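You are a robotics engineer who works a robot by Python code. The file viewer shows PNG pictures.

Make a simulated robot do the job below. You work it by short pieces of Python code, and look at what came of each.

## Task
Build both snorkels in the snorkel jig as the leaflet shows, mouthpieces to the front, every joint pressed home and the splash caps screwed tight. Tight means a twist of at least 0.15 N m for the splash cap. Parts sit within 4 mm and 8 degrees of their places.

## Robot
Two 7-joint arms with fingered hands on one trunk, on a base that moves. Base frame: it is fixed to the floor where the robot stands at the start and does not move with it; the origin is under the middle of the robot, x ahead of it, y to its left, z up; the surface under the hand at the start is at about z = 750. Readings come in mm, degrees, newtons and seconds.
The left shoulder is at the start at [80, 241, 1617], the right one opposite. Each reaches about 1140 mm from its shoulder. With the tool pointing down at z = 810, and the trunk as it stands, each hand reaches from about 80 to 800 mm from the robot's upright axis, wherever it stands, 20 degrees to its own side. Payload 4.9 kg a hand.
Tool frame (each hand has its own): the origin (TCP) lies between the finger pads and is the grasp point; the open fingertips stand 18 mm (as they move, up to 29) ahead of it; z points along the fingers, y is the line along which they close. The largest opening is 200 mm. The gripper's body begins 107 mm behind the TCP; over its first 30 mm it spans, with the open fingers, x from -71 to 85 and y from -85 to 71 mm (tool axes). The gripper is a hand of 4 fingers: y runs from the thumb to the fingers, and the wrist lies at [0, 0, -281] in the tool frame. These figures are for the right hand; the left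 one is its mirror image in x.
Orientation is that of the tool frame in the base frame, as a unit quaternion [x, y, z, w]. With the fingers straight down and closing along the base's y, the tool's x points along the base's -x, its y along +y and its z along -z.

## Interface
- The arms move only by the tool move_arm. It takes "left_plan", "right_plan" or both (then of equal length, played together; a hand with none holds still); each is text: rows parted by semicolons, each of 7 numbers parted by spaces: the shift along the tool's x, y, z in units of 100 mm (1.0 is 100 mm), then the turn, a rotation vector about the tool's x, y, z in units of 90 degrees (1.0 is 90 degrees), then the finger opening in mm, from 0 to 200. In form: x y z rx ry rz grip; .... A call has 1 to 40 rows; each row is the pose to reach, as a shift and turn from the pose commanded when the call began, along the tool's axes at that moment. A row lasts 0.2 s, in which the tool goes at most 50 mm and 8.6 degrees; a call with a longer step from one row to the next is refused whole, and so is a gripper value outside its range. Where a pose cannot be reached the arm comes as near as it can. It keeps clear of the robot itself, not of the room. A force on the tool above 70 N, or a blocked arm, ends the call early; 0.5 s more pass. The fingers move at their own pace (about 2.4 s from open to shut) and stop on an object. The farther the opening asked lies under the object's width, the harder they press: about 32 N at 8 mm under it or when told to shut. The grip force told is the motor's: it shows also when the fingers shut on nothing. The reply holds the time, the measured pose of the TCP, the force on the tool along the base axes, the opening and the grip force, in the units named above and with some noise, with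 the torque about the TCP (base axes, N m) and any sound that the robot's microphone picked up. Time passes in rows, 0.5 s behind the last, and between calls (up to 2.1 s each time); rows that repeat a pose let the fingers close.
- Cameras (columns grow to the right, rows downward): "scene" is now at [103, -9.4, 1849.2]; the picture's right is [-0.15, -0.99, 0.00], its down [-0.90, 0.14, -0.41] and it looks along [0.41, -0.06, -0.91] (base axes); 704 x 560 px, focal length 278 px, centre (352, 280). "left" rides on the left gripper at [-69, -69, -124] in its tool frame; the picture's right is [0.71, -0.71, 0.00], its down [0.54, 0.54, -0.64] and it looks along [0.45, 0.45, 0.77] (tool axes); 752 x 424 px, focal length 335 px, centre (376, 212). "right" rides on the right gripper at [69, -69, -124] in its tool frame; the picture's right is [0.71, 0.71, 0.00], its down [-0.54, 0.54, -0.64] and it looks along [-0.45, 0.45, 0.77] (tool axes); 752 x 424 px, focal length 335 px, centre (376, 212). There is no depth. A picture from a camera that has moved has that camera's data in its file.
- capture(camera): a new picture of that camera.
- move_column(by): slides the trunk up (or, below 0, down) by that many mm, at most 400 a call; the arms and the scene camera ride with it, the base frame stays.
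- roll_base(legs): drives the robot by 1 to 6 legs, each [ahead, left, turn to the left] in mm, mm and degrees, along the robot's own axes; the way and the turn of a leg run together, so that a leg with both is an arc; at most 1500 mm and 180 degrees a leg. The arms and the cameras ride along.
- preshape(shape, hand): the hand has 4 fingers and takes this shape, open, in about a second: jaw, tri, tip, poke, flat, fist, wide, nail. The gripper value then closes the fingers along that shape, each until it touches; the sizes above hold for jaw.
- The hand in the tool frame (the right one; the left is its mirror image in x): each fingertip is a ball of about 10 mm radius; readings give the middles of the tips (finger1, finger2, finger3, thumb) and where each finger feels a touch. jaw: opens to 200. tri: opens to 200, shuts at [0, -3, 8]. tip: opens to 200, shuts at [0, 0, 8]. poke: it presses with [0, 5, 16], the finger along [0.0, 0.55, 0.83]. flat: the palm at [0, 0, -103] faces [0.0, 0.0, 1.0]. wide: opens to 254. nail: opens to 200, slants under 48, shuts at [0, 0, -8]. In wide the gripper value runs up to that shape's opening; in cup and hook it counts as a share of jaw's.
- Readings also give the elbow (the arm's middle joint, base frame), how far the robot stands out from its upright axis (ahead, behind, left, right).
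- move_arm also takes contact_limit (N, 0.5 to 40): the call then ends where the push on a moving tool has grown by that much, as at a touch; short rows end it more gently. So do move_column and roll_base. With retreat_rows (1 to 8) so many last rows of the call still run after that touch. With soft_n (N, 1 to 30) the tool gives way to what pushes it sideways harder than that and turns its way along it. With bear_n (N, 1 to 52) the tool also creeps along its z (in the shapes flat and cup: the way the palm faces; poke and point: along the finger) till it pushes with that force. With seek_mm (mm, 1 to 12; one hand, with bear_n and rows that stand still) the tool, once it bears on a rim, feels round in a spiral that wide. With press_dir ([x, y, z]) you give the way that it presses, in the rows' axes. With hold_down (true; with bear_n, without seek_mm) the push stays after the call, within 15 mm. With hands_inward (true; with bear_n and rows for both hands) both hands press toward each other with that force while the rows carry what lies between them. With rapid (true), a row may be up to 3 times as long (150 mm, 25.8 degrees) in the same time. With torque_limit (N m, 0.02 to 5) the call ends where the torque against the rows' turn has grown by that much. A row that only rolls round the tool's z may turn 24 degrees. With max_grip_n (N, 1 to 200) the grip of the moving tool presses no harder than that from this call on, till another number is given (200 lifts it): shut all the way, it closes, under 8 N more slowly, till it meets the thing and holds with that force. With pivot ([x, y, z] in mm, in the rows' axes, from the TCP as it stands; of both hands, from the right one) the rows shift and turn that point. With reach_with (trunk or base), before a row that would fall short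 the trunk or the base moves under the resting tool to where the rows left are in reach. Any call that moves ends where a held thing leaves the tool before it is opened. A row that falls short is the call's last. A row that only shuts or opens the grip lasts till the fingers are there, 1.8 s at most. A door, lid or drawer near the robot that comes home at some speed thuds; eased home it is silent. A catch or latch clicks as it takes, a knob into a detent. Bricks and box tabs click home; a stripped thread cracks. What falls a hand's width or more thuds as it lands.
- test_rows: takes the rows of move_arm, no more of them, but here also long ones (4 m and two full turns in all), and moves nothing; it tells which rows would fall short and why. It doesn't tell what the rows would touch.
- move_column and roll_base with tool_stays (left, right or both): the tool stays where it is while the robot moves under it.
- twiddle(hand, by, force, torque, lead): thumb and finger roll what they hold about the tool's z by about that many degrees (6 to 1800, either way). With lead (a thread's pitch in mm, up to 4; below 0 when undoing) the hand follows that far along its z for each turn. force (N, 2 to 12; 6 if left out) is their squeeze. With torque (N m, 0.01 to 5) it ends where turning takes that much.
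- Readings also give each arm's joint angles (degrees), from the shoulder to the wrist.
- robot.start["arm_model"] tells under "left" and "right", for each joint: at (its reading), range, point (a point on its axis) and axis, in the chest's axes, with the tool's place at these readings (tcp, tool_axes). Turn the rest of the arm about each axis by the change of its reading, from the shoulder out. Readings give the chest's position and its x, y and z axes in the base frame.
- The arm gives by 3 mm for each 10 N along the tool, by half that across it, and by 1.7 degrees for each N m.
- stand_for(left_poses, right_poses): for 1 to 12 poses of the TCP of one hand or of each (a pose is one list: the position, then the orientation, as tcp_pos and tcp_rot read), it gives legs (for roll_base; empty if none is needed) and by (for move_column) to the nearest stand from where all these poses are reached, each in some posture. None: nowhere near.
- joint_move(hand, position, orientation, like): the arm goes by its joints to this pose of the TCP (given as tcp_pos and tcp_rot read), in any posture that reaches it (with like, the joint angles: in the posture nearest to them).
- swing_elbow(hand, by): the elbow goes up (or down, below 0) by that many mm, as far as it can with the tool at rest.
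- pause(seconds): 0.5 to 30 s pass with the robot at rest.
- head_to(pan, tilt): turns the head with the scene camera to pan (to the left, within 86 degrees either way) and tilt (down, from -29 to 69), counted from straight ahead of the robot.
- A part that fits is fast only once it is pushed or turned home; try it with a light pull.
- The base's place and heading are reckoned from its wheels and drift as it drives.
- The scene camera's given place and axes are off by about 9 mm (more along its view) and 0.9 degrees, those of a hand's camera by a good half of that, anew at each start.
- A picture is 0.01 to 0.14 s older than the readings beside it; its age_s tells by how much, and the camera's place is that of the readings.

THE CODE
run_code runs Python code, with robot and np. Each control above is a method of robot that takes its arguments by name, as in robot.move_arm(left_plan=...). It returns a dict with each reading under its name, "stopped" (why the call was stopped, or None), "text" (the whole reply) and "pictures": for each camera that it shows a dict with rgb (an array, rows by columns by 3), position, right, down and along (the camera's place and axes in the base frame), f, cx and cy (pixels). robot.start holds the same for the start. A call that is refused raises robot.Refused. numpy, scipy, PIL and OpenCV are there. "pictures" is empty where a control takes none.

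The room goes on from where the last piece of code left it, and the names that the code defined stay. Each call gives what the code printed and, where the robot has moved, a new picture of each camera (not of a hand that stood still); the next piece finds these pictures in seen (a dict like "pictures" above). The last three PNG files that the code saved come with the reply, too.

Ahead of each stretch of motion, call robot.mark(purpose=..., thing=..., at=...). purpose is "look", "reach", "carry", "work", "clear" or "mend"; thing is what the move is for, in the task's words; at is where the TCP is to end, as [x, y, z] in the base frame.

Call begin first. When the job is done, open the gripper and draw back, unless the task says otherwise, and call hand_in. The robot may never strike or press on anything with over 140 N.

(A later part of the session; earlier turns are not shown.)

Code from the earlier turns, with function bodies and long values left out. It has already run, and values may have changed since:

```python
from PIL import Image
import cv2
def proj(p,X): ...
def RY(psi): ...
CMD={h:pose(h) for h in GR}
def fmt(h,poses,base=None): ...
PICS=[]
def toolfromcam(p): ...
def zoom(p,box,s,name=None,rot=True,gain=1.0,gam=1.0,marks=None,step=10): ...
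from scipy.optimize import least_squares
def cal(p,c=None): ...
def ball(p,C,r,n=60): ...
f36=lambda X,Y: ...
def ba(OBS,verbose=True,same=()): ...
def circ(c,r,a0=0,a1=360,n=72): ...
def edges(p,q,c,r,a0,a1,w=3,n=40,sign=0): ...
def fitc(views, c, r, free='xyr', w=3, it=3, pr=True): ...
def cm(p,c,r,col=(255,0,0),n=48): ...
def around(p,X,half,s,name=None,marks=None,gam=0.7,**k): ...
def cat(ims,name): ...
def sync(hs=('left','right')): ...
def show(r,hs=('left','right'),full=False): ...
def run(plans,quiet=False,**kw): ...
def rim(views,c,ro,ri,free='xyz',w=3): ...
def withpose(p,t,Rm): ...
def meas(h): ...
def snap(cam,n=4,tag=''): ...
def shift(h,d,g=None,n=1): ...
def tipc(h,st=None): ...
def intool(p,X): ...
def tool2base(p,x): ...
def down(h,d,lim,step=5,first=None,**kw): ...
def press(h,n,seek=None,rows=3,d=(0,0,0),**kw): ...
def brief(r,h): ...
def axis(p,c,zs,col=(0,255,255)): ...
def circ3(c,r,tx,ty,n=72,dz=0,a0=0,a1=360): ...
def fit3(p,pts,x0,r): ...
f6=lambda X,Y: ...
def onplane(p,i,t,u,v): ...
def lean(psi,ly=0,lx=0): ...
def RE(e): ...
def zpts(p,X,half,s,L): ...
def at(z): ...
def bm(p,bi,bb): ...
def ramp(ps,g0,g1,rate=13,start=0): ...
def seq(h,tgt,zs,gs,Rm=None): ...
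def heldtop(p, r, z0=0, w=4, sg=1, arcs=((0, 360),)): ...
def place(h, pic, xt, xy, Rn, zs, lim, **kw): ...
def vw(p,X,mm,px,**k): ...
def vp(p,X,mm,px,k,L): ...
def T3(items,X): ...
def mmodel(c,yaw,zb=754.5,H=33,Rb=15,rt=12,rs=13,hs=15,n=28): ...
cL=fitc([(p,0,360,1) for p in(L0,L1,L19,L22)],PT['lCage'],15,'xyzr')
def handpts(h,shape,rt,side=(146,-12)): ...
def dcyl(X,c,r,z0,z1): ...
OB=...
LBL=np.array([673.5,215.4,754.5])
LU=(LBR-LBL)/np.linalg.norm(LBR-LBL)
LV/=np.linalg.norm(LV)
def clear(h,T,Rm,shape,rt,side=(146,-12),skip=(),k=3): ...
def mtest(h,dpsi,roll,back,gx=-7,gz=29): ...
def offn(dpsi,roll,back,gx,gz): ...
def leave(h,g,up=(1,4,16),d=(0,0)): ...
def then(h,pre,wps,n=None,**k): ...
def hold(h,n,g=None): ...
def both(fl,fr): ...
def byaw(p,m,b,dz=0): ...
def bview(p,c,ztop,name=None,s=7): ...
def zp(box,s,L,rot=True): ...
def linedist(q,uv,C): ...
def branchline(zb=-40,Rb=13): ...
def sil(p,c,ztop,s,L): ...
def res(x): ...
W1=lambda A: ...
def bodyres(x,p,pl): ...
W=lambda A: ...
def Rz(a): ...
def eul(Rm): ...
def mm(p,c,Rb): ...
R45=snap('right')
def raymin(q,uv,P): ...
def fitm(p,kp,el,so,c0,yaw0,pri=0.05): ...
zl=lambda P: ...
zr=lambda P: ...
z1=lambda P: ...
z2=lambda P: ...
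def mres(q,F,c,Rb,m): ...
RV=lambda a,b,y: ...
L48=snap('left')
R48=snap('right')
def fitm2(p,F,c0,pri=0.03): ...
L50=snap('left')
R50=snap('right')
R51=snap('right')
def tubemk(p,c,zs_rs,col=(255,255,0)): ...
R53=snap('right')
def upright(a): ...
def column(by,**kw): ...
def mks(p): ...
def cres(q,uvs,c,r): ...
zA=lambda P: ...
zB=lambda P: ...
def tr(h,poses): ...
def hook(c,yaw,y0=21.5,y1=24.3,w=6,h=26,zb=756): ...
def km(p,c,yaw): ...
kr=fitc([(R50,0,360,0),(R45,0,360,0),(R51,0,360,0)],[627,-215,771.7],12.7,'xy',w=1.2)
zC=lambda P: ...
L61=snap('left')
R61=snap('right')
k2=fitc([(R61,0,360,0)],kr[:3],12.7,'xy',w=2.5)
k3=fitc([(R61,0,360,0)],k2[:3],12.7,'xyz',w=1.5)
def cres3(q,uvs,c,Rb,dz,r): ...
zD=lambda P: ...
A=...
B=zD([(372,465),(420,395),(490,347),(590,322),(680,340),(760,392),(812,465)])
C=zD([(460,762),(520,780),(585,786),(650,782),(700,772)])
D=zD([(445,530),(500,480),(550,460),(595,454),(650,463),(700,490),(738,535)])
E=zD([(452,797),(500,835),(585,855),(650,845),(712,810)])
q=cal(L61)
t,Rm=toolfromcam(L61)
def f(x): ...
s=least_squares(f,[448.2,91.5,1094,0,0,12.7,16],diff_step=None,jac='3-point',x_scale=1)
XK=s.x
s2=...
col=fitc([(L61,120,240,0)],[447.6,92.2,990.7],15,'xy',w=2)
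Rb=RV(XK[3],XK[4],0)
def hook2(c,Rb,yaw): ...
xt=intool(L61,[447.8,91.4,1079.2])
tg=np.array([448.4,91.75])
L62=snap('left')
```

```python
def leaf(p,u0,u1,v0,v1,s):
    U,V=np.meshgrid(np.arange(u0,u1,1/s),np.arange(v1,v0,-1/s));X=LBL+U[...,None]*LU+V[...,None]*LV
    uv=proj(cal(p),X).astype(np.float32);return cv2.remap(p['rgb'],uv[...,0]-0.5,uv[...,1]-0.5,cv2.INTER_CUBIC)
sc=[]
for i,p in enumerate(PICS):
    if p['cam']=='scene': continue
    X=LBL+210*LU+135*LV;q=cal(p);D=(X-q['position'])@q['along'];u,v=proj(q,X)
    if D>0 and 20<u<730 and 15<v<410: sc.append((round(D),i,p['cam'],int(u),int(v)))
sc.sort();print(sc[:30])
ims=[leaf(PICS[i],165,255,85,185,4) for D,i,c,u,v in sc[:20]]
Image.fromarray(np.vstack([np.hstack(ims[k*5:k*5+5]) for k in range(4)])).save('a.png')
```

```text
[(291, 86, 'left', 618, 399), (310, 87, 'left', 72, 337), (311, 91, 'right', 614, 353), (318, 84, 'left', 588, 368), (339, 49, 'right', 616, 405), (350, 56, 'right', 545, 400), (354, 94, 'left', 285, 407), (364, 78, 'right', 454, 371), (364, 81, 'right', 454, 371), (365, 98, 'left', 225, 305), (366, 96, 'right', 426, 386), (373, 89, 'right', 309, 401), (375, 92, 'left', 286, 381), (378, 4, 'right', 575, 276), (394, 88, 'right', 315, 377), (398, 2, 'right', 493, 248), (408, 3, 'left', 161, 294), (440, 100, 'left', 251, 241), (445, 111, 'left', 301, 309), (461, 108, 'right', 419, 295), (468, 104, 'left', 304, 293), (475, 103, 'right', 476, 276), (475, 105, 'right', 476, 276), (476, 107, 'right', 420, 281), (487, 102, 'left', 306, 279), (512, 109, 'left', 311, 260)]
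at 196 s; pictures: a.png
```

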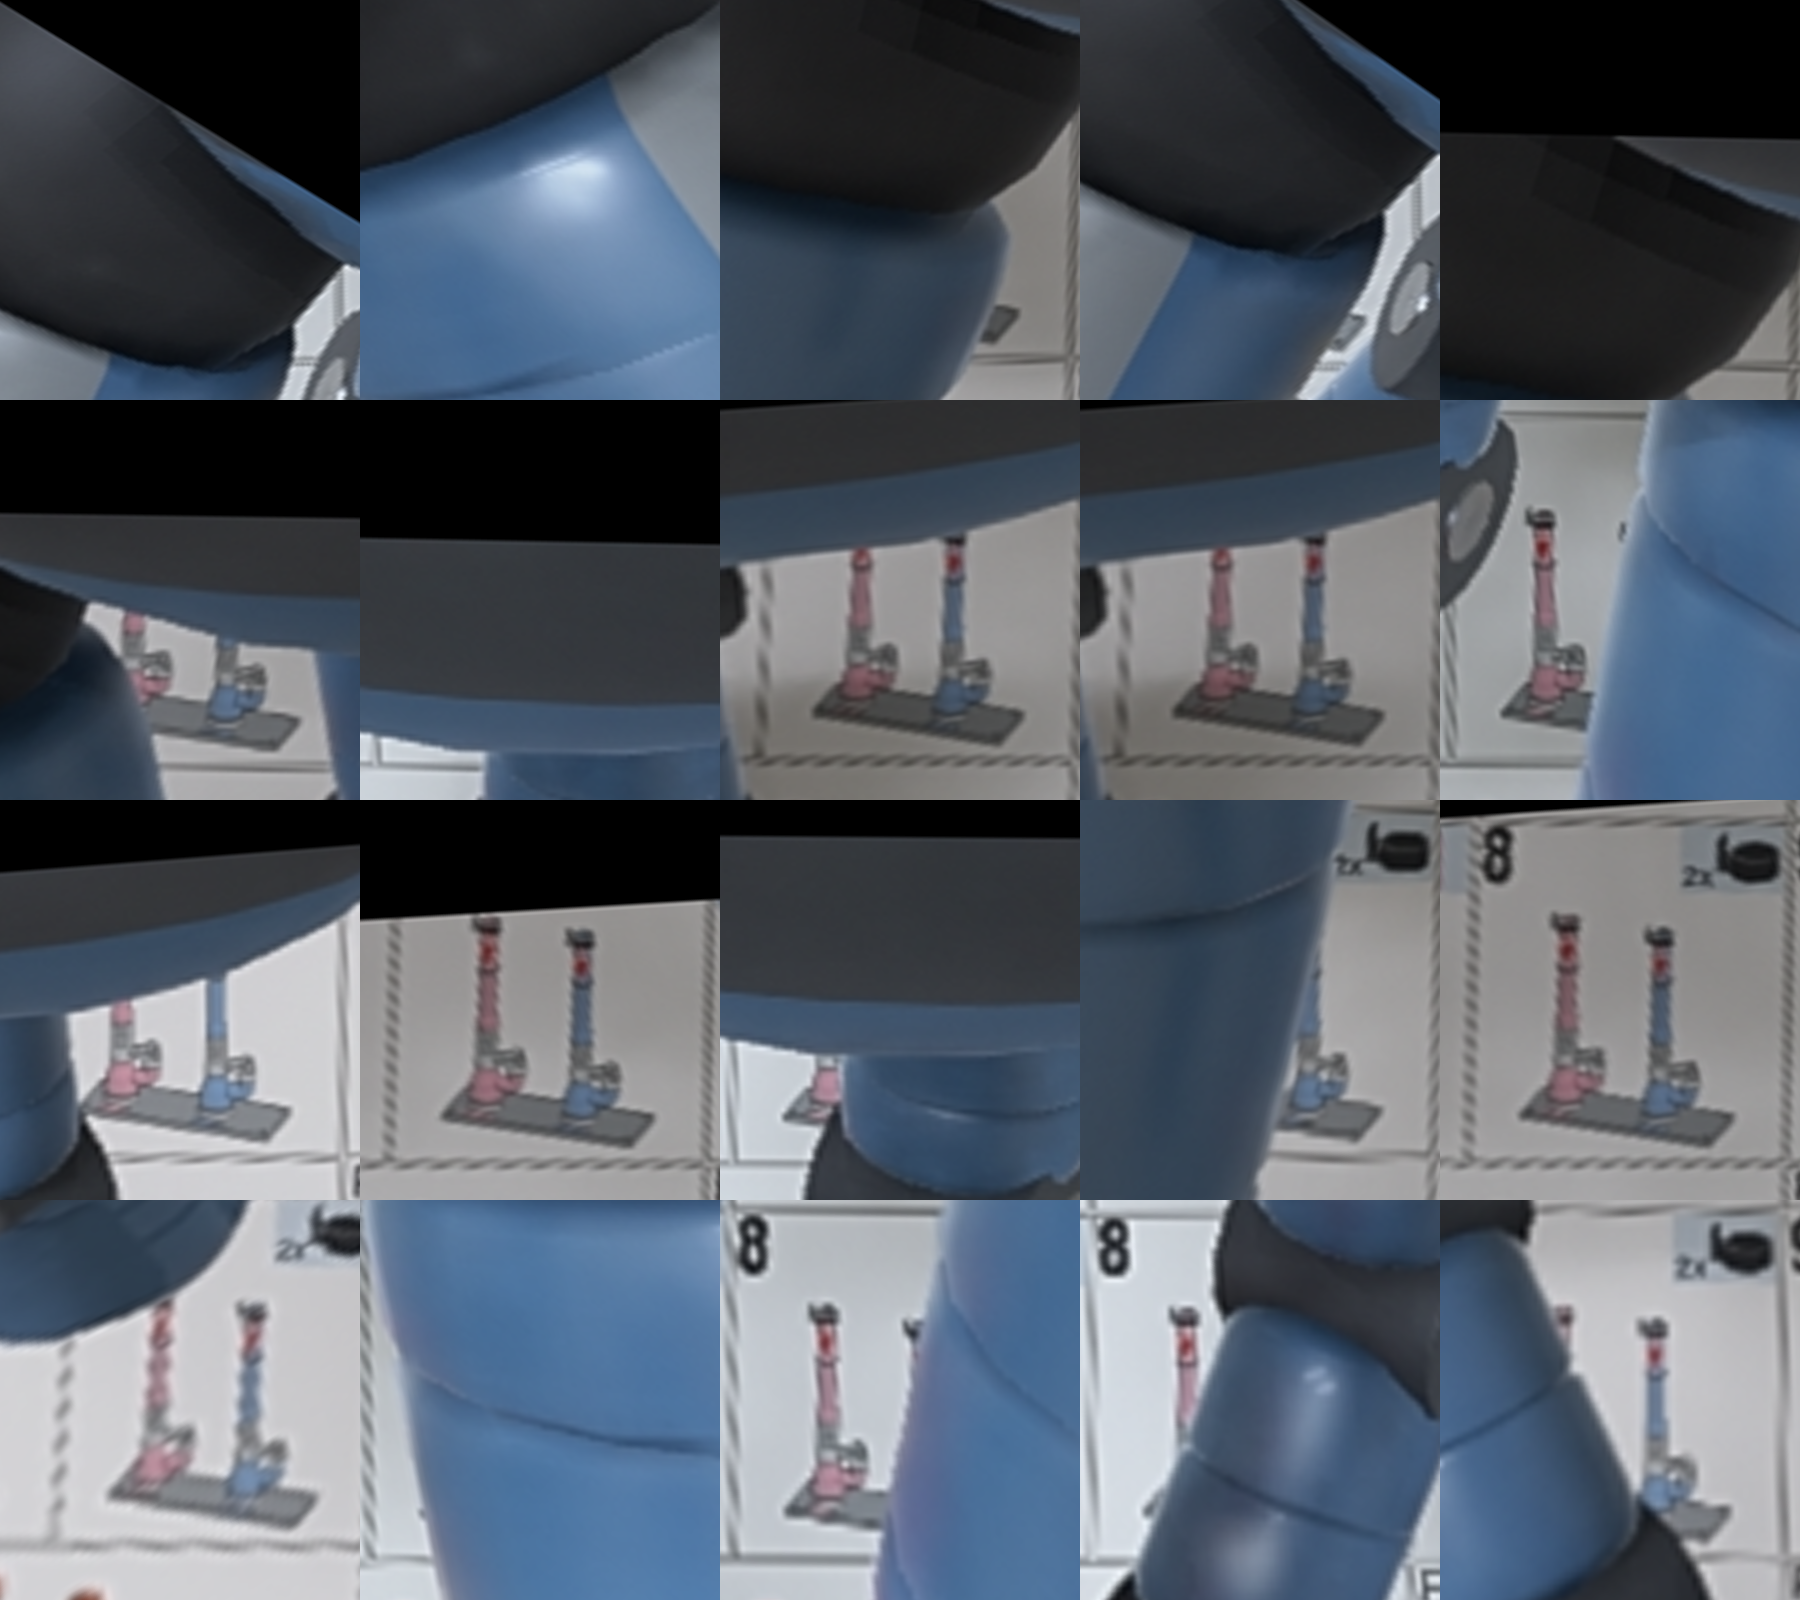

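```python
robot.mark(purpose='work',thing='keeper ring',at=CMD['left'][0].tolist())
r=down('left',[0,0.4,-10],21,step=2.5);brief(r,'left')
L63=snap('left');print(tool2base(L63,xt))
zoom(L63,(325,110,440,300),5,'a.png',gam=0.45)
```

```text
t 197.2 stopped: stopped in row 4 (left hand): the force on the tool changed by as much as was asked; the commanded pose now lies on the row's line, as far along as the tool got chest [4.1, -0.7, 1717.3]
left pos [ 450.4   92.2 1008.9] rpy [-0.1, -0.02, -132.52] F [-1.6, 0.4, 5.9] T [0.03, 0.0, 0.0] w 31.0 g 14.1
   tips [[-22.7, -1.2, 7.0], [0.3, 23.1, 6.9], [22.9, -0.2, 7.0], [0.6, -23.0, 7.6]] elbow [60.6, 246.9, 1270.7] q [-20.5, -7.6, -1.5, 106.5, -0.3, -98.9, -20.6]
  * left_touch [[-17.1, 0.0, 6.9], [-1.3, 17.8, 7.2], [15.8, -1.6, 6.7], [1.3, -15.9, 7.6]]
  * stopped in row 4 (left hand) the force on the tool changed by as much as was asked; the commanded pose now lies on the row's line, as far along as the tool got
["stopped in row 4 (left hand): the force on the tool changed by as much as was asked; the commanded pose now lies on the row's line, as far along as the tool got"]
[450.03553641  92.14980324 991.51700748]
at 197 s; pictures: scene, a.png
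```

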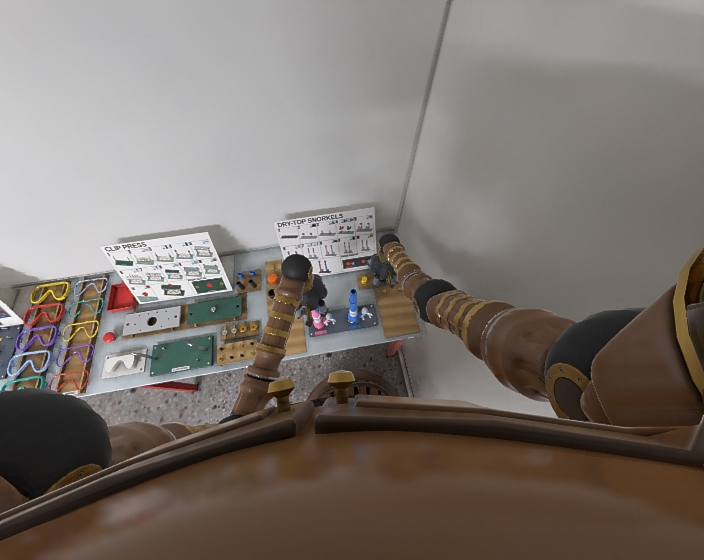

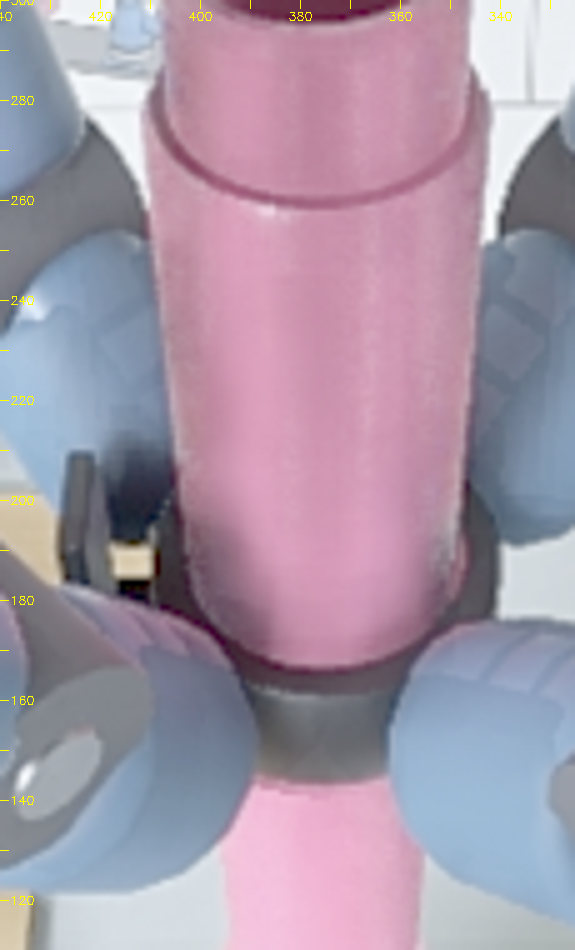

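```python
c1=fitc([(L48,0,360,0),(L50,-80,80,0)],cL[:3],14.5,'xyzr',w=2)
c2=fitc([(R50,0,360,0),(R45,0,360,0),(R51,0,360,0)],[632.5,-286.3,803.5],14.5,'xyzr',w=2)
def cg(p,c): return [cm(p,c[:3],c[3]),cm(p,c[:3]-[0,0,4],18,(0,255,0),24),cm(p,c[:3]-[0,0,12],20,(0,255,255),24),cm(p,c[:3]-[0,0,32],20,(0,255,255),24),cm(p,[c[0],c[1],756],14,(255,255,0),24)]
cat([around(L48,[605,286,785],38,7,gam=0.45,marks=cg(L48,c1)),around(R45,[632,-286,785],48,6,gam=0.45,marks=cg(R45,c2)),around(R48,[632,-286,785],48,6,gam=0.45,marks=cg(R48,c2))],'a.png')
cat([around(R48,[605,286,785],30,9,gam=0.45),around(R53,[605,286,785],48,6,gam=0.45),around(R48,[632,-286,785],48,6,gam=0.45)],'b.png')
```

```text
circle [604.48 287.28 803.84  14.53] n 80 med 0.1
circle [ 631.54 -285.93  802.53   14.75] n 90 med 0.2
at 197 s; pictures: a.png, b.png
```

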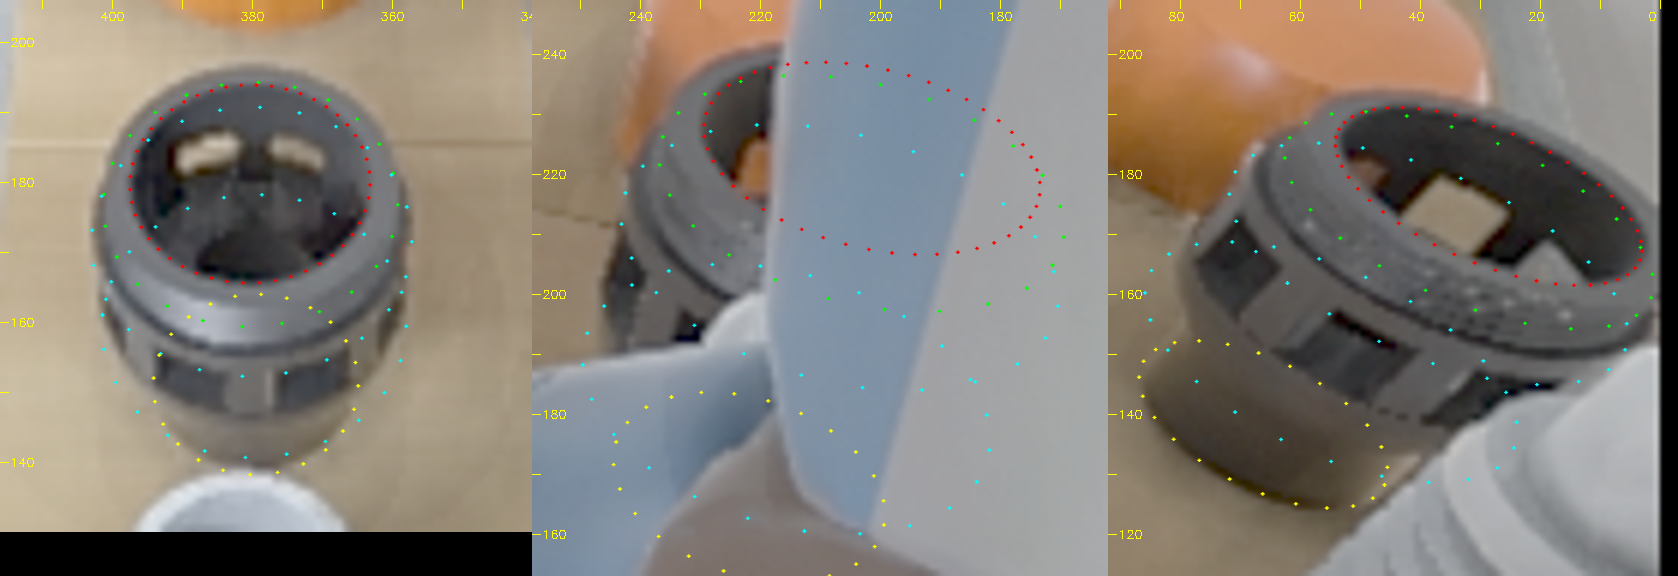

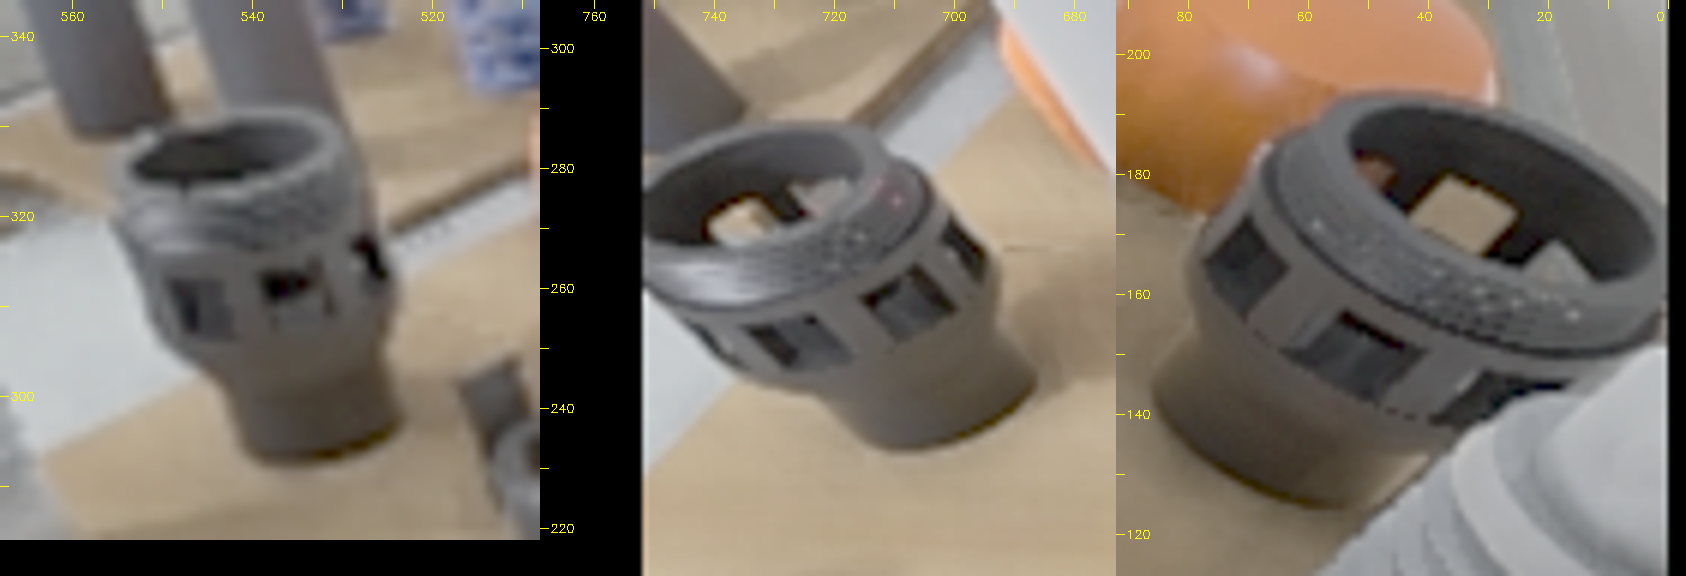

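```python
OB['keepL']=[(np.array([448.2,91.9]),16.3,990,1008),(np.array([444.2,114.6]),2,990,1017),(np.array([451.2,114.9]),2,990,1017)]
OB['cageL']=[(c1[:2],19.6,775,793),(c1[:2],18.2,775,804),(c1[:2],14,750,780)];OB['cageR']=[(c2[:2],19.6,775,793),(c2[:2],18.2,775,804),(c2[:2],14,750,780)]
p0,R0=CMD['left'];p0=p0+[-0.6,0,1.5]
pre=[(p0,R0,44),(p0,R0,44),(p0+[0,0,8],R0,44),(p0+[-1,0,35],R0,44),(p0+[-1,0,68],R0,44),(p0+[1,2,87],R0,44)]
eCL=lean(-132.5,0,-3);TcL=np.array([603.6,287.2,797.])
wl=[(p0+[42,48,92],-132.5),(np.array([560,240,1030.]),lean(-132.5,0,-2)),(TcL+[-3,-3,95],eCL),(TcL+[0,0,45],eCL),(TcL,eCL)]
CMD['right']=toolfromcam(R61);T=np.array([626.6,-213.8,777.4]);Rr_=RY(-42.5)
preR=[(T+[0,0,2],Rr_,44),(T,Rr_,41)]+[(T,Rr_,g) for g in(34,24,0,0,0)]+[(T+[0,0,z],Rr_,0) for z in(3,10,24)]
hovR=np.array([455.2,-56.8,1097.])
wr=[(T+[-5,3,90],-42.5),(np.array([572,-172,1020.]),-42.5),(hovR+[48,-42,6],-42.5),(hovR+[6,-5,5],-42.5),(hovR,-42.5)]
n=max(then('left',pre,wl,'?',v=38),then('right',preR,wr,'?',v=40))
pl=then('left',pre,wl,n-1,v=38);pl+=[pl[-1]];pl=[(p,R_,44 if i<7 else 52) for i,(p,R_,g) in enumerate(pl)];pr=then('right',preR,wr,n,v=40)
for a,b in zip(pl,pr): print(a[0].round(0),clear('left',a[0],a[1],'jaw',a[2]/2+10,k=2),b[0].round(0),clear('right',b[0],b[1],'jaw',25,k=1,skip=['keepR']))
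robot.mark(purpose='carry',thing='keeper ring',at=hovR.tolist())
r=run({'left':pl,'right':pr},max_grip_n=14)
L64=snap('left');R64=snap('right')
zoom(R64,(320,120,435,230),9,'a.png',gam=0.45)
```

```text
[ 450.   92. 1010.] [(3.2, 'keepL'), (6.6, 'tubeL')] [ 627. -214.  779.] [(3.3, 'board')]
[ 450.   92. 1010.] [(3.2, 'keepL'), (6.6, 'tubeL')] [ 627. -214.  777.] [(1.3, 'board')]
[ 450.   92. 1018.] [(3.4, 'keepL'), (6.6, 'tubeL')] [ 627. -214.  777.] [(1.3, 'board')]
[ 449.   92. 1045.] [(7.3, 'tubeL'), (15.0, 'keepL')] [ 627. -214.  777.] [(1.3, 'board')]
[ 449.   92. 1078.] [(7.3, 'tubeL'), (44.5, 'keepL')] [ 627. -214.  777.] [(1.3, 'board')]
[ 451.   94. 1097.] [(12.9, 'tubeL'), (62.4, 'keepL')] [ 627. -214.  777.] [(1.3, 'board')]
[ 462.  106. 1100.] [(9.6, 'tubeL'), (64.9, 'keepL')] [ 627. -214.  777.] [(1.3, 'board')]
[ 483.  129. 1102.] [(11.8, 'tubeL'), (67.5, 'keepL')] [ 627. -214.  780.] [(4.3, 'board')]
[ 502.  154. 1101.] [(27.7, 'tubeL'), (69.4, 'keepL')] [ 627. -214.  787.] [(11.3, 'board')]
[ 518.  178. 1090.] [(40.5, 'tubeL'), (73.7, 'keepL')] [ 627. -214.  801.] [(21.6, 'cageR')]
[ 533.  200. 1074.] [(57.7, 'tubeL'), (78.9, 'keepL')] [ 626. -213.  822.] [(28.6, 'cageR')]
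[ 546.  220. 1055.] [(72.3, 'tubeL'), (85.1, 'keepL')] [ 623. -211.  859.] [(50.9, 'cageR')]
[ 559.  238. 1033.] [(88.7, 'tubeL'), (95.5, 'keepL')] [ 617. -208.  895.] [(83.0, 'cageR')]
[ 570.  252. 1008.] [(102.4, 'keepL'), (106.5, 'tubeL')] [ 608. -201.  931.] [(91.1, 'wall')]
[581. 263. 981.] [(111.7, 'keepL'), (121.5, 'tubeL')] [ 596. -192.  965.] [(100.5, 'wall')]
[589. 273. 953.] [(123.8, 'keepL'), (124.7, 'leaflet')] [ 583. -181.  998.] [(91.4, 'tubeR')]
[596. 280. 923.] [(100.0, 'cageL'), (106.7, 'leaflet')] [ 568. -168. 1029.] [(71.3, 'tubeR')]
[601. 284. 893.] [(70.0, 'cageL'), (90.7, 'leaflet')] [ 552. -151. 1058.] [(57.0, 'tubeR')]
[603. 287. 862.] [(40.3, 'cageL'), (65.4, 'capL')] [ 534. -131. 1084.] [(44.8, 'tubeR')]
[604. 287. 831.] [(13.7, 'cageL'), (39.5, 'capL')] [ 512. -108. 1101.] [(31.7, 'tubeR')]
[604. 287. 808.] [(5.9, 'cageL'), (26.3, 'capL')] [ 485.  -82. 1103.] [(12.1, 'tubeR')]
[604. 287. 797.] [(5.1, 'cageL'), (19.5, 'board')] [ 464.  -64. 1102.] [(11.4, 'tubeR')]
[604. 287. 797.] [(5.1, 'cageL'), (19.5, 'board')] [ 455.  -57. 1097.] [(9.4, 'tubeR')]
left err [-2.5 -1.3 -0.8]
right err [-1.8  0.3 -1.5]
t 202.9 stopped: None chest [5.6, 0.7, 1717.5]
left pos [601.1 285.9 796.2] rpy [2.28, 2.02, -132.41] F [-1.0, 0.9, -0.3] T [-0.02, 0.02, 0.0] w 53.2 g 0.0
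   tips [[-35.6, 0.3, 8.1], [0.0, 35.3, 8.2], [36.3, 0.4, 7.5], [-0.5, -35.9, 8.4]] elbow [234.1, 242.6, 1294.1] q [-2.9, 14.6, 12.2, 50.0, -2.8, -61.1, -50.2]
right pos [ 453.4  -56.5 1095.5] rpy [-0.03, 0.19, -42.3] F [0.3, 0.1, -1.2] T [0.01, -0.02, 0.0] w 29.3 g 9.7
   tips [[22.1, 0.2, 8.2], [-1.1, 23.6, 8.2], [-23.8, 0.0, 8.3], [-0.3, -24.5, 8.3]] elbow [86.4, -225.6, 1269.6] q [-6.9, -3.8, -18.4, 114.6, -1.2, -111.0, -22.8]
  * right_touch [[16.2, 1.4, 7.6], [0.1, 17.2, 8.1], [-16.9, -2.0, 7.2], [-1.5, -17.9, 8.0]]
at 203 s; pictures: scene, right, left, a.png
```

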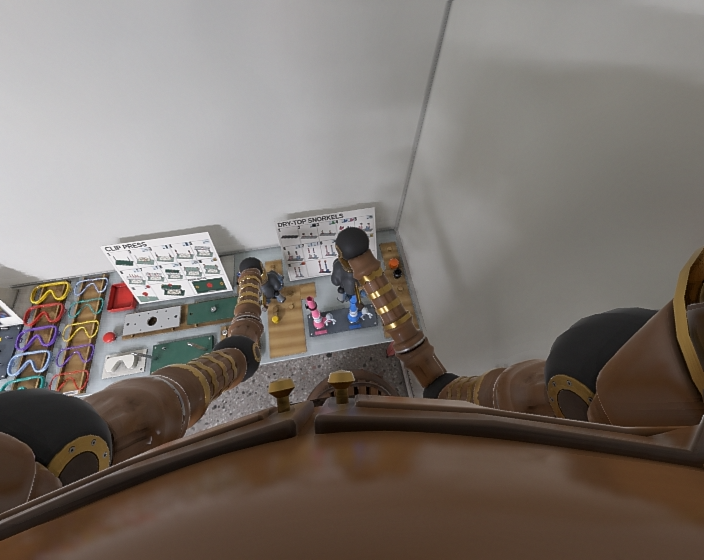

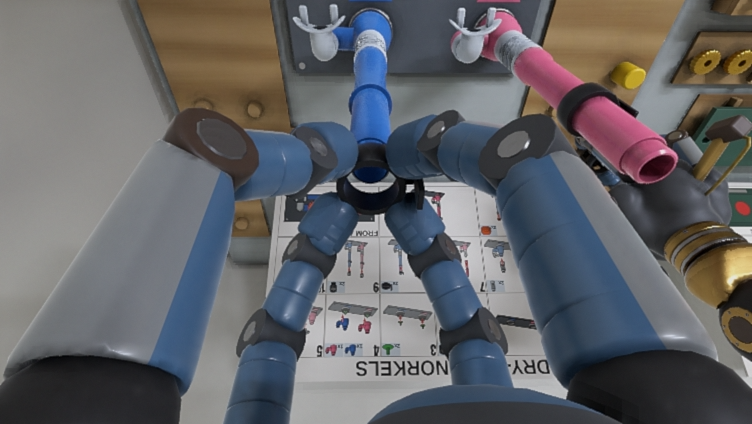

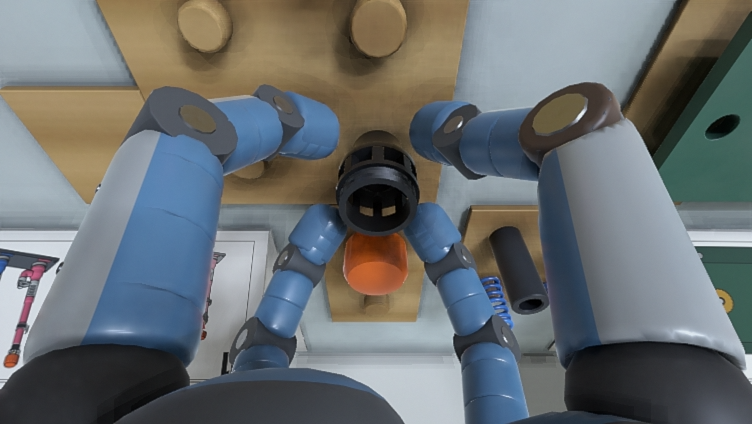

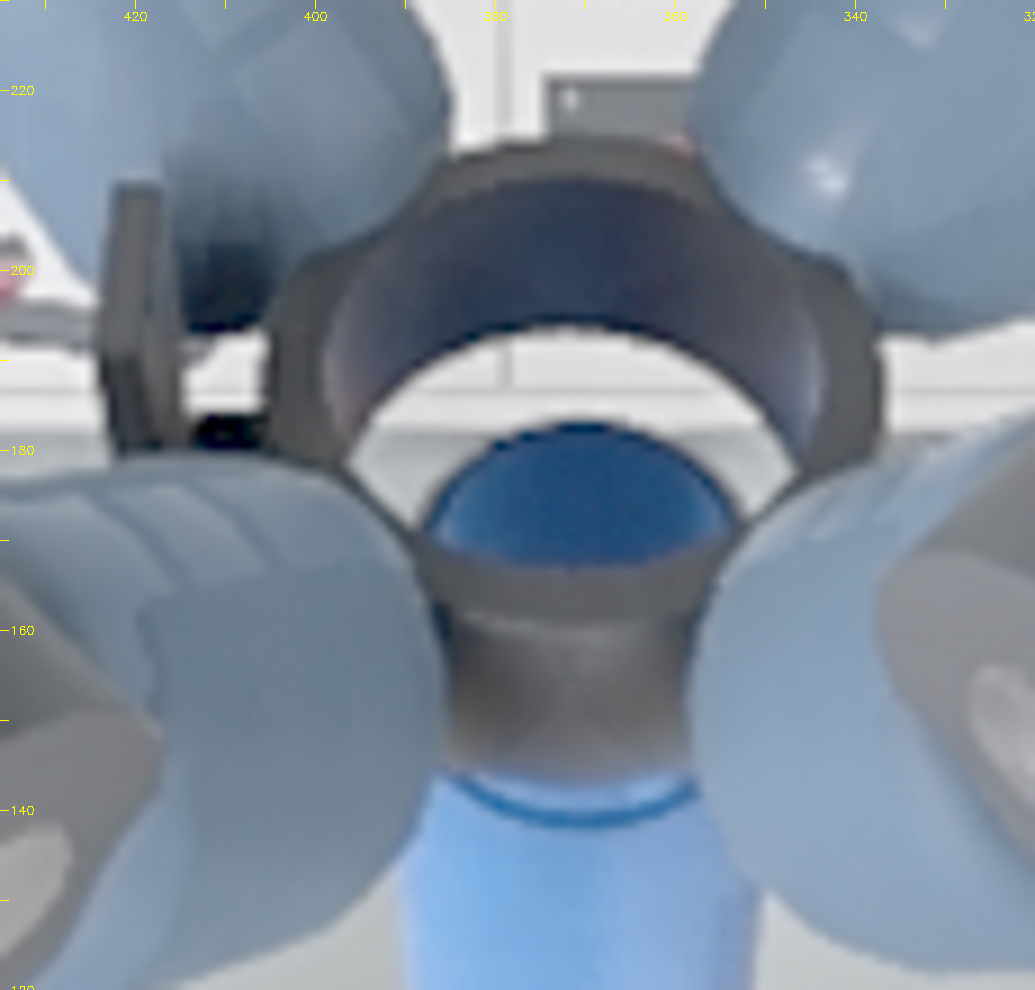

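```python
zD=lambda P:np.array([435,230])-np.array(P)/9
A=zD([(322,385),(332,320),(368,255),(432,205),(505,182),(575,175),(645,184),(715,212),(785,270),(815,335),(822,390),(812,440),(435,540),(505,564),(575,570),(645,564),(720,535)])
B=zD([(348,468),(400,398),(475,347),(570,324),(665,343),(745,395),(797,468)]);C=zD([(445,765),(505,781),(570,787),(640,784),(690,770)])
D=zD([(420,525),(460,470),(520,432),(580,421),(640,432),(700,465),(745,520)]);E=zD([(452,778),(500,806),(580,822),(640,813),(695,790)])
q=cal(R64);t,Rm=toolfromcam(R64)
def f(x):
    Rb=RV(x[3],x[4],0);c=x[:3]
    return np.r_[cres3(q,A,c,Rb,0,x[5]),cres3(q,B,c,Rb,-x[6],x[5]),cres3(q,C,c,Rb,-x[6],16.2),((Rm.T@(c-t))[:2]-[-0.6,-0.4])*0.7,(x[6]-16)*0.5,(x[5]-12.7)*1]
s=least_squares(f,[453.4,-56.5,1094,0,0,12.7,16],jac='3-point');print(s.x.round(2),np.sqrt(np.mean(s.fun**2)));XK=s.x
s2=least_squares(lambda x:np.r_[cres(q,D,x[:3],x[3]),cres(q,E,x[:3]-[0,0,12.3],11.3),(x[3]-9.3)*1,(x[2]-1072)*0.3],[455,-57,1072,9.3],diff_step=1e-4);print(s2.x.round(2),np.sqrt(np.mean(s2.fun**2)))
col=fitc([(R64,120,240,0)],[455.5,-57.5,990.7],15,'xy',w=2)
tl=fitc([(R64,0,360,0)],[448,92,1072],8.2,'xy',w=3)
kp=np.array([tl[0],tl[1],1006.7])
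cat([zoom(R64,(320,80,435,230),6,gam=0.45,marks=[(proj(q,hook2(XK[:3],RV(XK[3],XK[4],0),2.5)),(0,255,0),1.2),cm(R64,XK[:3],12.7),cm(R64,s2.x[:3],s2.x[3],(0,255,255)),cm(R64,col[:3],15,(0,255,255))]),
around(R64,kp,55,8,gam=0.5,marks=[(proj(q,hook2(kp,np.eye(3),2.5)),(0,255,0),1.2),cm(R64,kp,16.2),cm(R64,kp-[0,0,16],16.2)])],'a.png')
c1b=fitc([(L64,0,360,0)],c1[:3],14.5,'xy',w=2.5);c1c=fitc([(L64,0,360,0)],c1b[:3],14.5,'xyz',w=1.5)
around(L64,c1b[:3]+[15,0,0],(55,95),5,'b.png',gam=0.45,marks=cg(L64,c1b))
```

```text
[ 452.21  -56.9  1093.67    0.04   -0.14   12.69   14.52] 0.42002957397883306
[ 456.59  -57.3  1069.36    9.27] 0.45744982689200264
circle [454.66 -57.42 990.7   15.  ] n 40 med 0.11
circle [ 448.49   91.23 1072.      8.2 ] n 34 med 0.29
circle [604.7  287.4  803.84  14.5 ] n 40 med 0.39
circle [603.41 287.35 805.33  14.5 ] n 40 med 0.11
at 203 s; pictures: a.png, b.png
```

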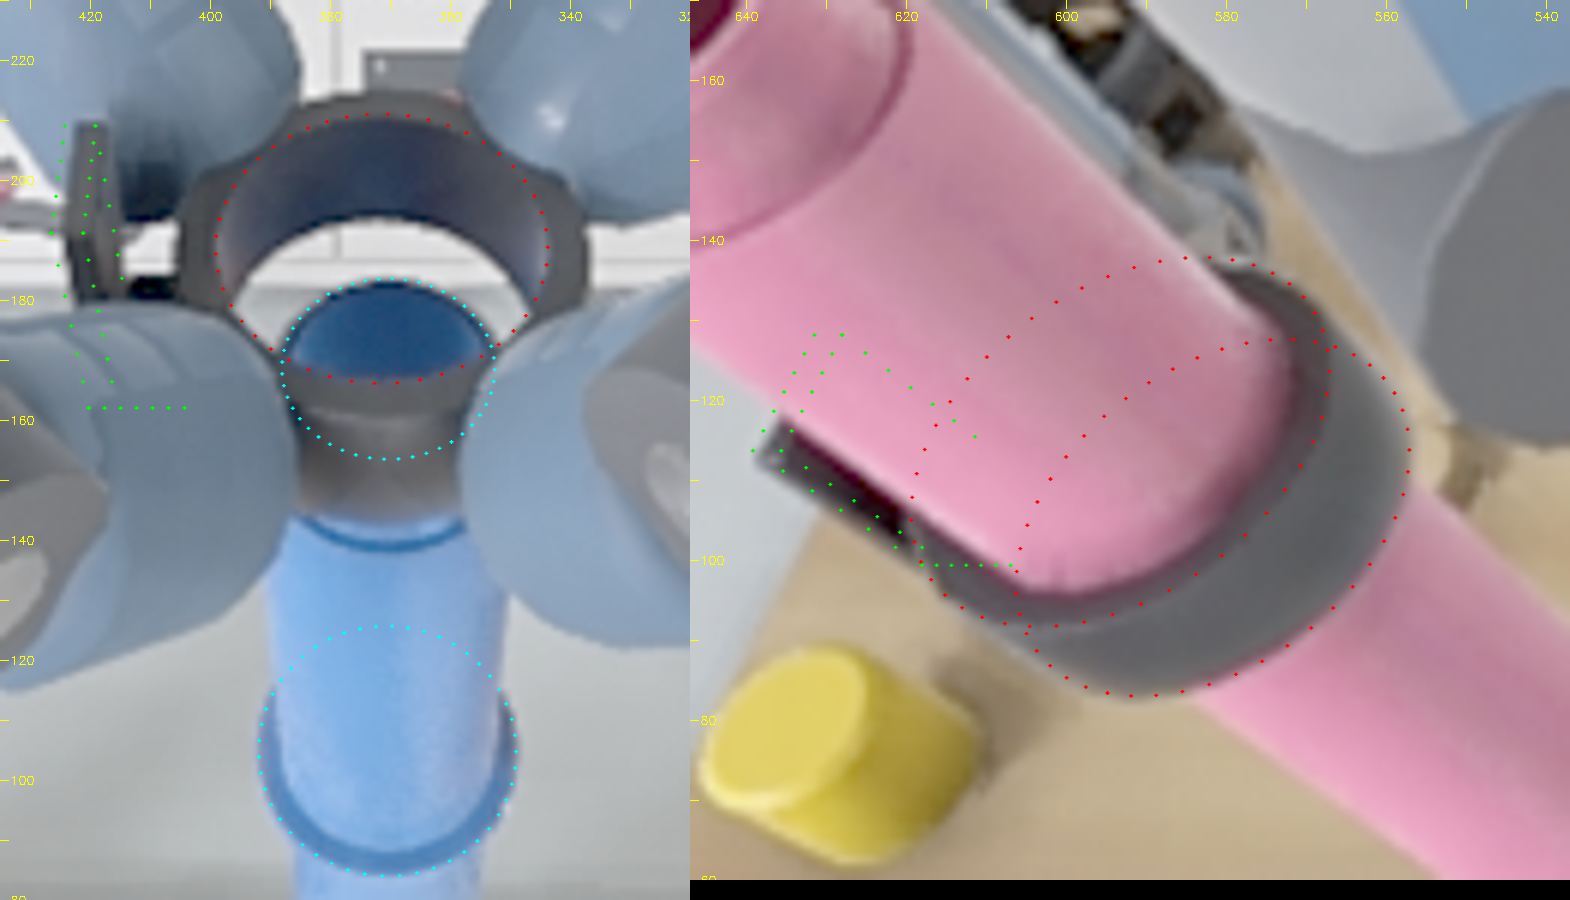

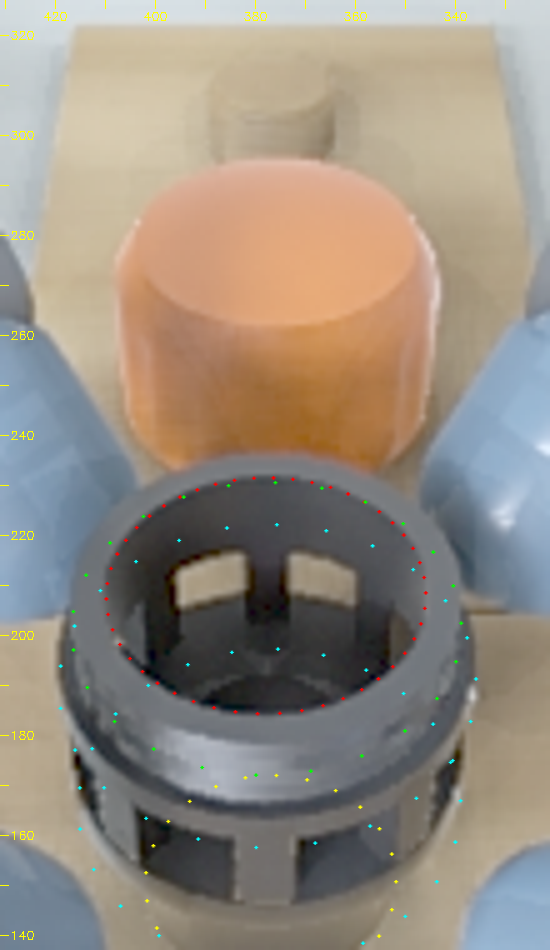

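```python
xt=intool(R64,[452.8,-56.9,1077.8]);tg=np.array([454.75,-57.3])
robot.mark(purpose='work',thing='keeper ring',at=(np.r_[tg,990.7]-Rm@xt).tolist())
r=place('right',R64,xt,tg,Rm,[1076,1073,1068,1062,1057,1050,1040,1030,1020,1010,1002,997,993,990,987,985],11)
R65=snap('right');print(tool2base(R65,xt))
zoom(R65,(320,110,435,300),5,'a.png',gam=0.45)
```

```text
t 207.7 stopped: stopped in row 16 (right hand): the force on the tool changed by as much as was asked; the commanded pose now lies on the row's line, as far along as the tool got chest [5.2, 0.6, 1717.5]
right pos [ 457.1  -56.5 1011.7] rpy [-0.18, 0.2, -42.38] F [-3.4, -0.4, 1.5] T [-0.06, 0.01, 0.01] w 29.4 g 14.5
   tips [[23.1, -0.7, 8.5], [0.2, 23.3, 6.5], [-23.4, 0.3, 8.4], [0.3, -23.2, 7.1]] elbow [76.7, -228.7, 1263.6] q [-6.8, -5.1, -17.7, 104.1, -1.5, -99.3, -23.4]
  * right_touch [[15.4, 1.1, 8.1], [0.7, 16.2, 7.0], [-17.1, -1.3, 8.0], [-1.2, -17.1, 6.8]]
  * stopped in row 16 (right hand) the force on the tool changed by as much as was asked; the commanded pose now lies on the row's line, as far along as the tool got
["stopped in row 16 (right hand): the force on the tool changed by as much as was asked; the commanded pose now lies on the row's line, as far along as the tool got"]
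[456.50185885 -56.85088431 993.95481339]
at 208 s; pictures: scene, right, a.png
```

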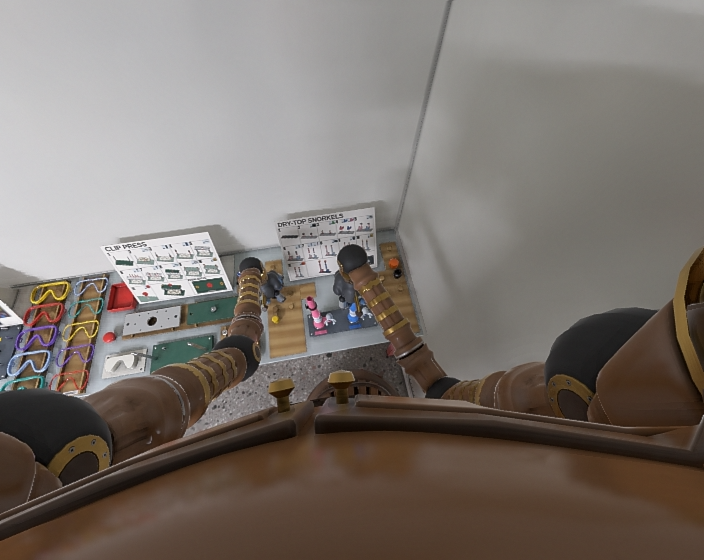

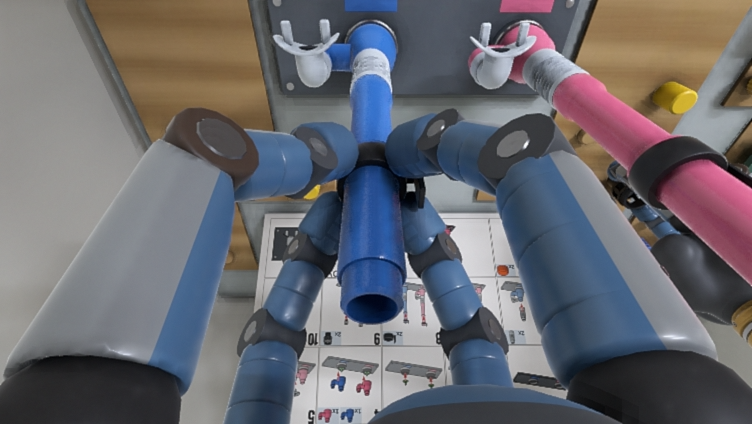

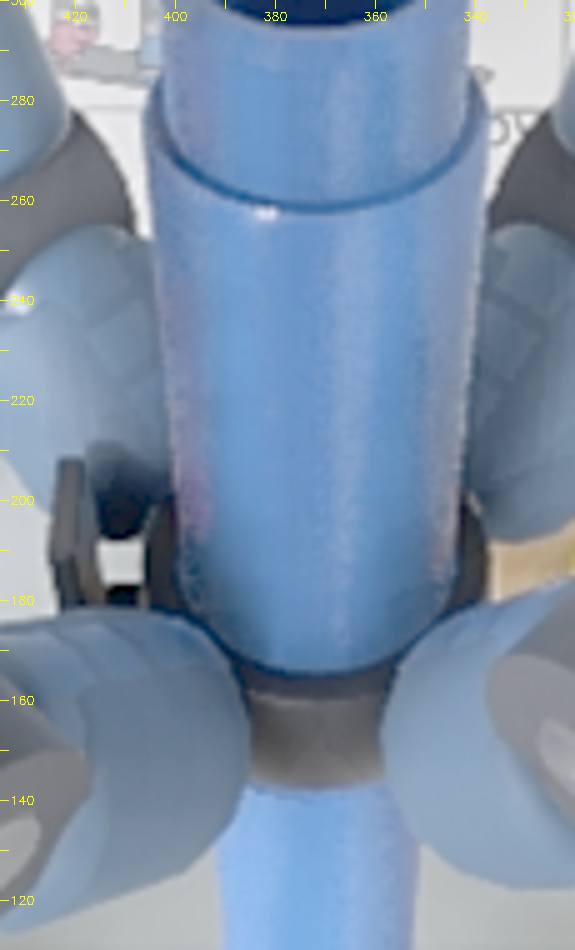

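```python
OB['keepR']=[(c[0]+[6.6,-149.2],)+c[1:] for c in OB['keepL']]
p0,R0=CMD['right'];p0=p0+[-1.3,0,0.3]
preR=[(p0,R0,44),(p0,R0,44),(p0+[0,0,8],R0,44),(p0+[-0.5,0,35],R0,44),(p0+[-0.5,0,66],R0,44),(p0+[1,-2,85],R0,44)]
eCR=lean(-42.5,4.5,-4);TcR=np.array([630.8,-285.2,798.])
wr=[(p0+[42,-48,90],-42.5),(np.array([575,-215,1030.]),lean(-42.5,3,-2)),(TcR+[-3,5,95],eCR),(TcR+[0,0,45],eCR),(TcR,eCR)]
CMD['left']=toolfromcam(L64);T=np.array([603.5,287.4,796.]);Rl_=RE(eCL)
pre=[(T,Rl_,g) for g in(48,41,32,20,0,0)]+[(T+[0,0,z],Rl_,0) for z in(3,10,24)]
hovL=np.array([447.8,91.8,1119.])
wl=[(T+[-4,-5,90],eCL),(np.array([555,235,1035.]),eCL),(hovL+[42,50,4],eCL),(hovL+[5,6,4],eCL),(hovL,eCL)]
n=max(then('left',pre,wl,'?',v=40),then('right',preR,wr,'?',v=38))
pl=then('left',pre,wl,n,v=40);pr=then('right',preR,wr,n-1,v=38);pr+=[pr[-1]];pr=[(p,R_,44 if i<7 else 51) for i,(p,R_,g) in enumerate(pr)]
for a,b in zip(pl,pr): print(a[0].round(0),clear('left',a[0],a[1],'jaw',28,k=1,skip=['cageL']),b[0].round(0),clear('right',b[0],b[1],'jaw',b[2]/2+10,k=3))
print(robot.test_rows(left_plan=fmt('left',pl),right_plan=fmt('right',pr))['text'][:300])
```

```text
[604. 287. 796.] [(18.8, 'board')] [ 456.  -56. 1012.] [(2.8, 'keepR'), (7.1, 'tubeR'), (82.4, 'tubeL')]
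[604. 287. 796.] [(18.8, 'board')] [ 456.  -56. 1012.] [(2.8, 'keepR'), (7.1, 'tubeR'), (82.4, 'tubeL')]
[604. 287. 796.] [(18.8, 'board')] [ 456.  -56. 1020.] [(3.4, 'keepR'), (7.1, 'tubeR'), (87.1, 'tubeL')]
[604. 287. 796.] [(18.8, 'board')] [ 455.  -56. 1047.] [(7.4, 'tubeR'), (17.0, 'keepR'), (89.7, 'tubeL')]
[604. 287. 796.] [(18.8, 'board')] [ 455.  -56. 1078.] [(7.4, 'tubeR'), (44.8, 'keepR'), (95.2, 'tubeL')]
[604. 287. 796.] [(18.8, 'board')] [ 457.  -58. 1097.] [(13.7, 'tubeR'), (63.0, 'keepR'), (101.5, 'tubeL')]
[604. 287. 799.] [(21.8, 'board')] [ 470.  -72. 1100.] [(9.5, 'tubeR'), (65.9, 'keepR'), (113.1, 'tubeL')]
[604. 287. 806.] [(28.6, 'capL')] [ 493.  -98. 1102.] [(12.8, 'tubeR'), (75.3, 'keepR'), (135.4, 'tubeL')]
[604. 287. 820.] [(34.7, 'capL')] [ 514. -126. 1098.] [(32.5, 'tubeR'), (80.0, 'keepR'), (161.8, 'tubeL')]
[603. 287. 841.] [(49.4, 'capL')] [ 532. -152. 1085.] [(49.2, 'tubeR'), (88.2, 'keepR'), (145.2, 'wall')]
[600. 283. 879.] [(82.6, 'capL')] [ 549. -177. 1067.] [(68.7, 'tubeR'), (95.0, 'keepR'), (121.3, 'wall')]
[595. 278. 916.] [(110.3, 'leaflet')] [ 564. -200. 1046.] [(86.9, 'tubeR'), (99.3, 'wall'), (107.1, 'keepR')]
[586. 269. 952.] [(124.3, 'keepL')] [ 580. -221. 1023.] [(79.0, 'wall'), (110.4, 'tubeR'), (119.8, 'keepR')]
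[575. 257. 987.] [(109.2, 'keepL')] [ 594. -239.  997.] [(61.2, 'wall'), (132.4, 'keepR'), (133.0, 'tubeR')]
[ 562.  243. 1020.] [(99.2, 'tubeL')] [ 607. -255.  968.] [(45.8, 'wall'), (134.1, 'leaflet'), (148.1, 'cageR')]
[ 548.  226. 1051.] [(80.3, 'tubeL')] [ 618. -268.  938.] [(32.8, 'wall'), (112.5, 'leaflet'), (116.4, 'cageR')]
[ 533.  205. 1080.] [(69.0, 'tubeL')] [ 626. -278.  905.] [(23.1, 'wall'), (82.7, 'cageR'), (93.9, 'leaflet')]
[ 517.  181. 1105.] [(56.1, 'tubeL')] [ 630. -283.  871.] [(17.6, 'wall'), (48.0, 'cageR'), (66.6, 'capR')]
[ 498.  153. 1121.] [(45.3, 'tubeL')] [ 631. -285.  836.] [(15.6, 'wall'), (16.2, 'cageR'), (33.0, 'capR')]
[ 474.  123. 1123.] [(31.2, 'tubeL')] [ 631. -285.  810.] [(5.7, 'cageR'), (11.8, 'capR'), (15.6, 'wall')]
[ 456.  101. 1123.] [(31.4, 'tubeL')] [ 631. -285.  798.] [(4.3, 'cageR'), (7.1, 'capR'), (15.6, 'wall')]
[ 448.   92. 1119.] [(29.2, 'tubeL')] [ 631. -285.  798.] [(4.3, 'cageR'), (7.1, 'capR'), (15.6, 'wall')]
every row is in reach
left fingertips at the last pose, as now bent (base frame): [[424.0, 65.0, 1110.0], [475.0, 68.0, 1112.0], [473.0, 119.0, 1112.0], [422.0, 116.0, 1109.0]]
right fingertips at the last pose, as now bent (base frame): [[615.0, -273.0, 788.0], [648.0, -270.0, 791.0], [649.0, -303.
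at 208 s; pictures: scene
```

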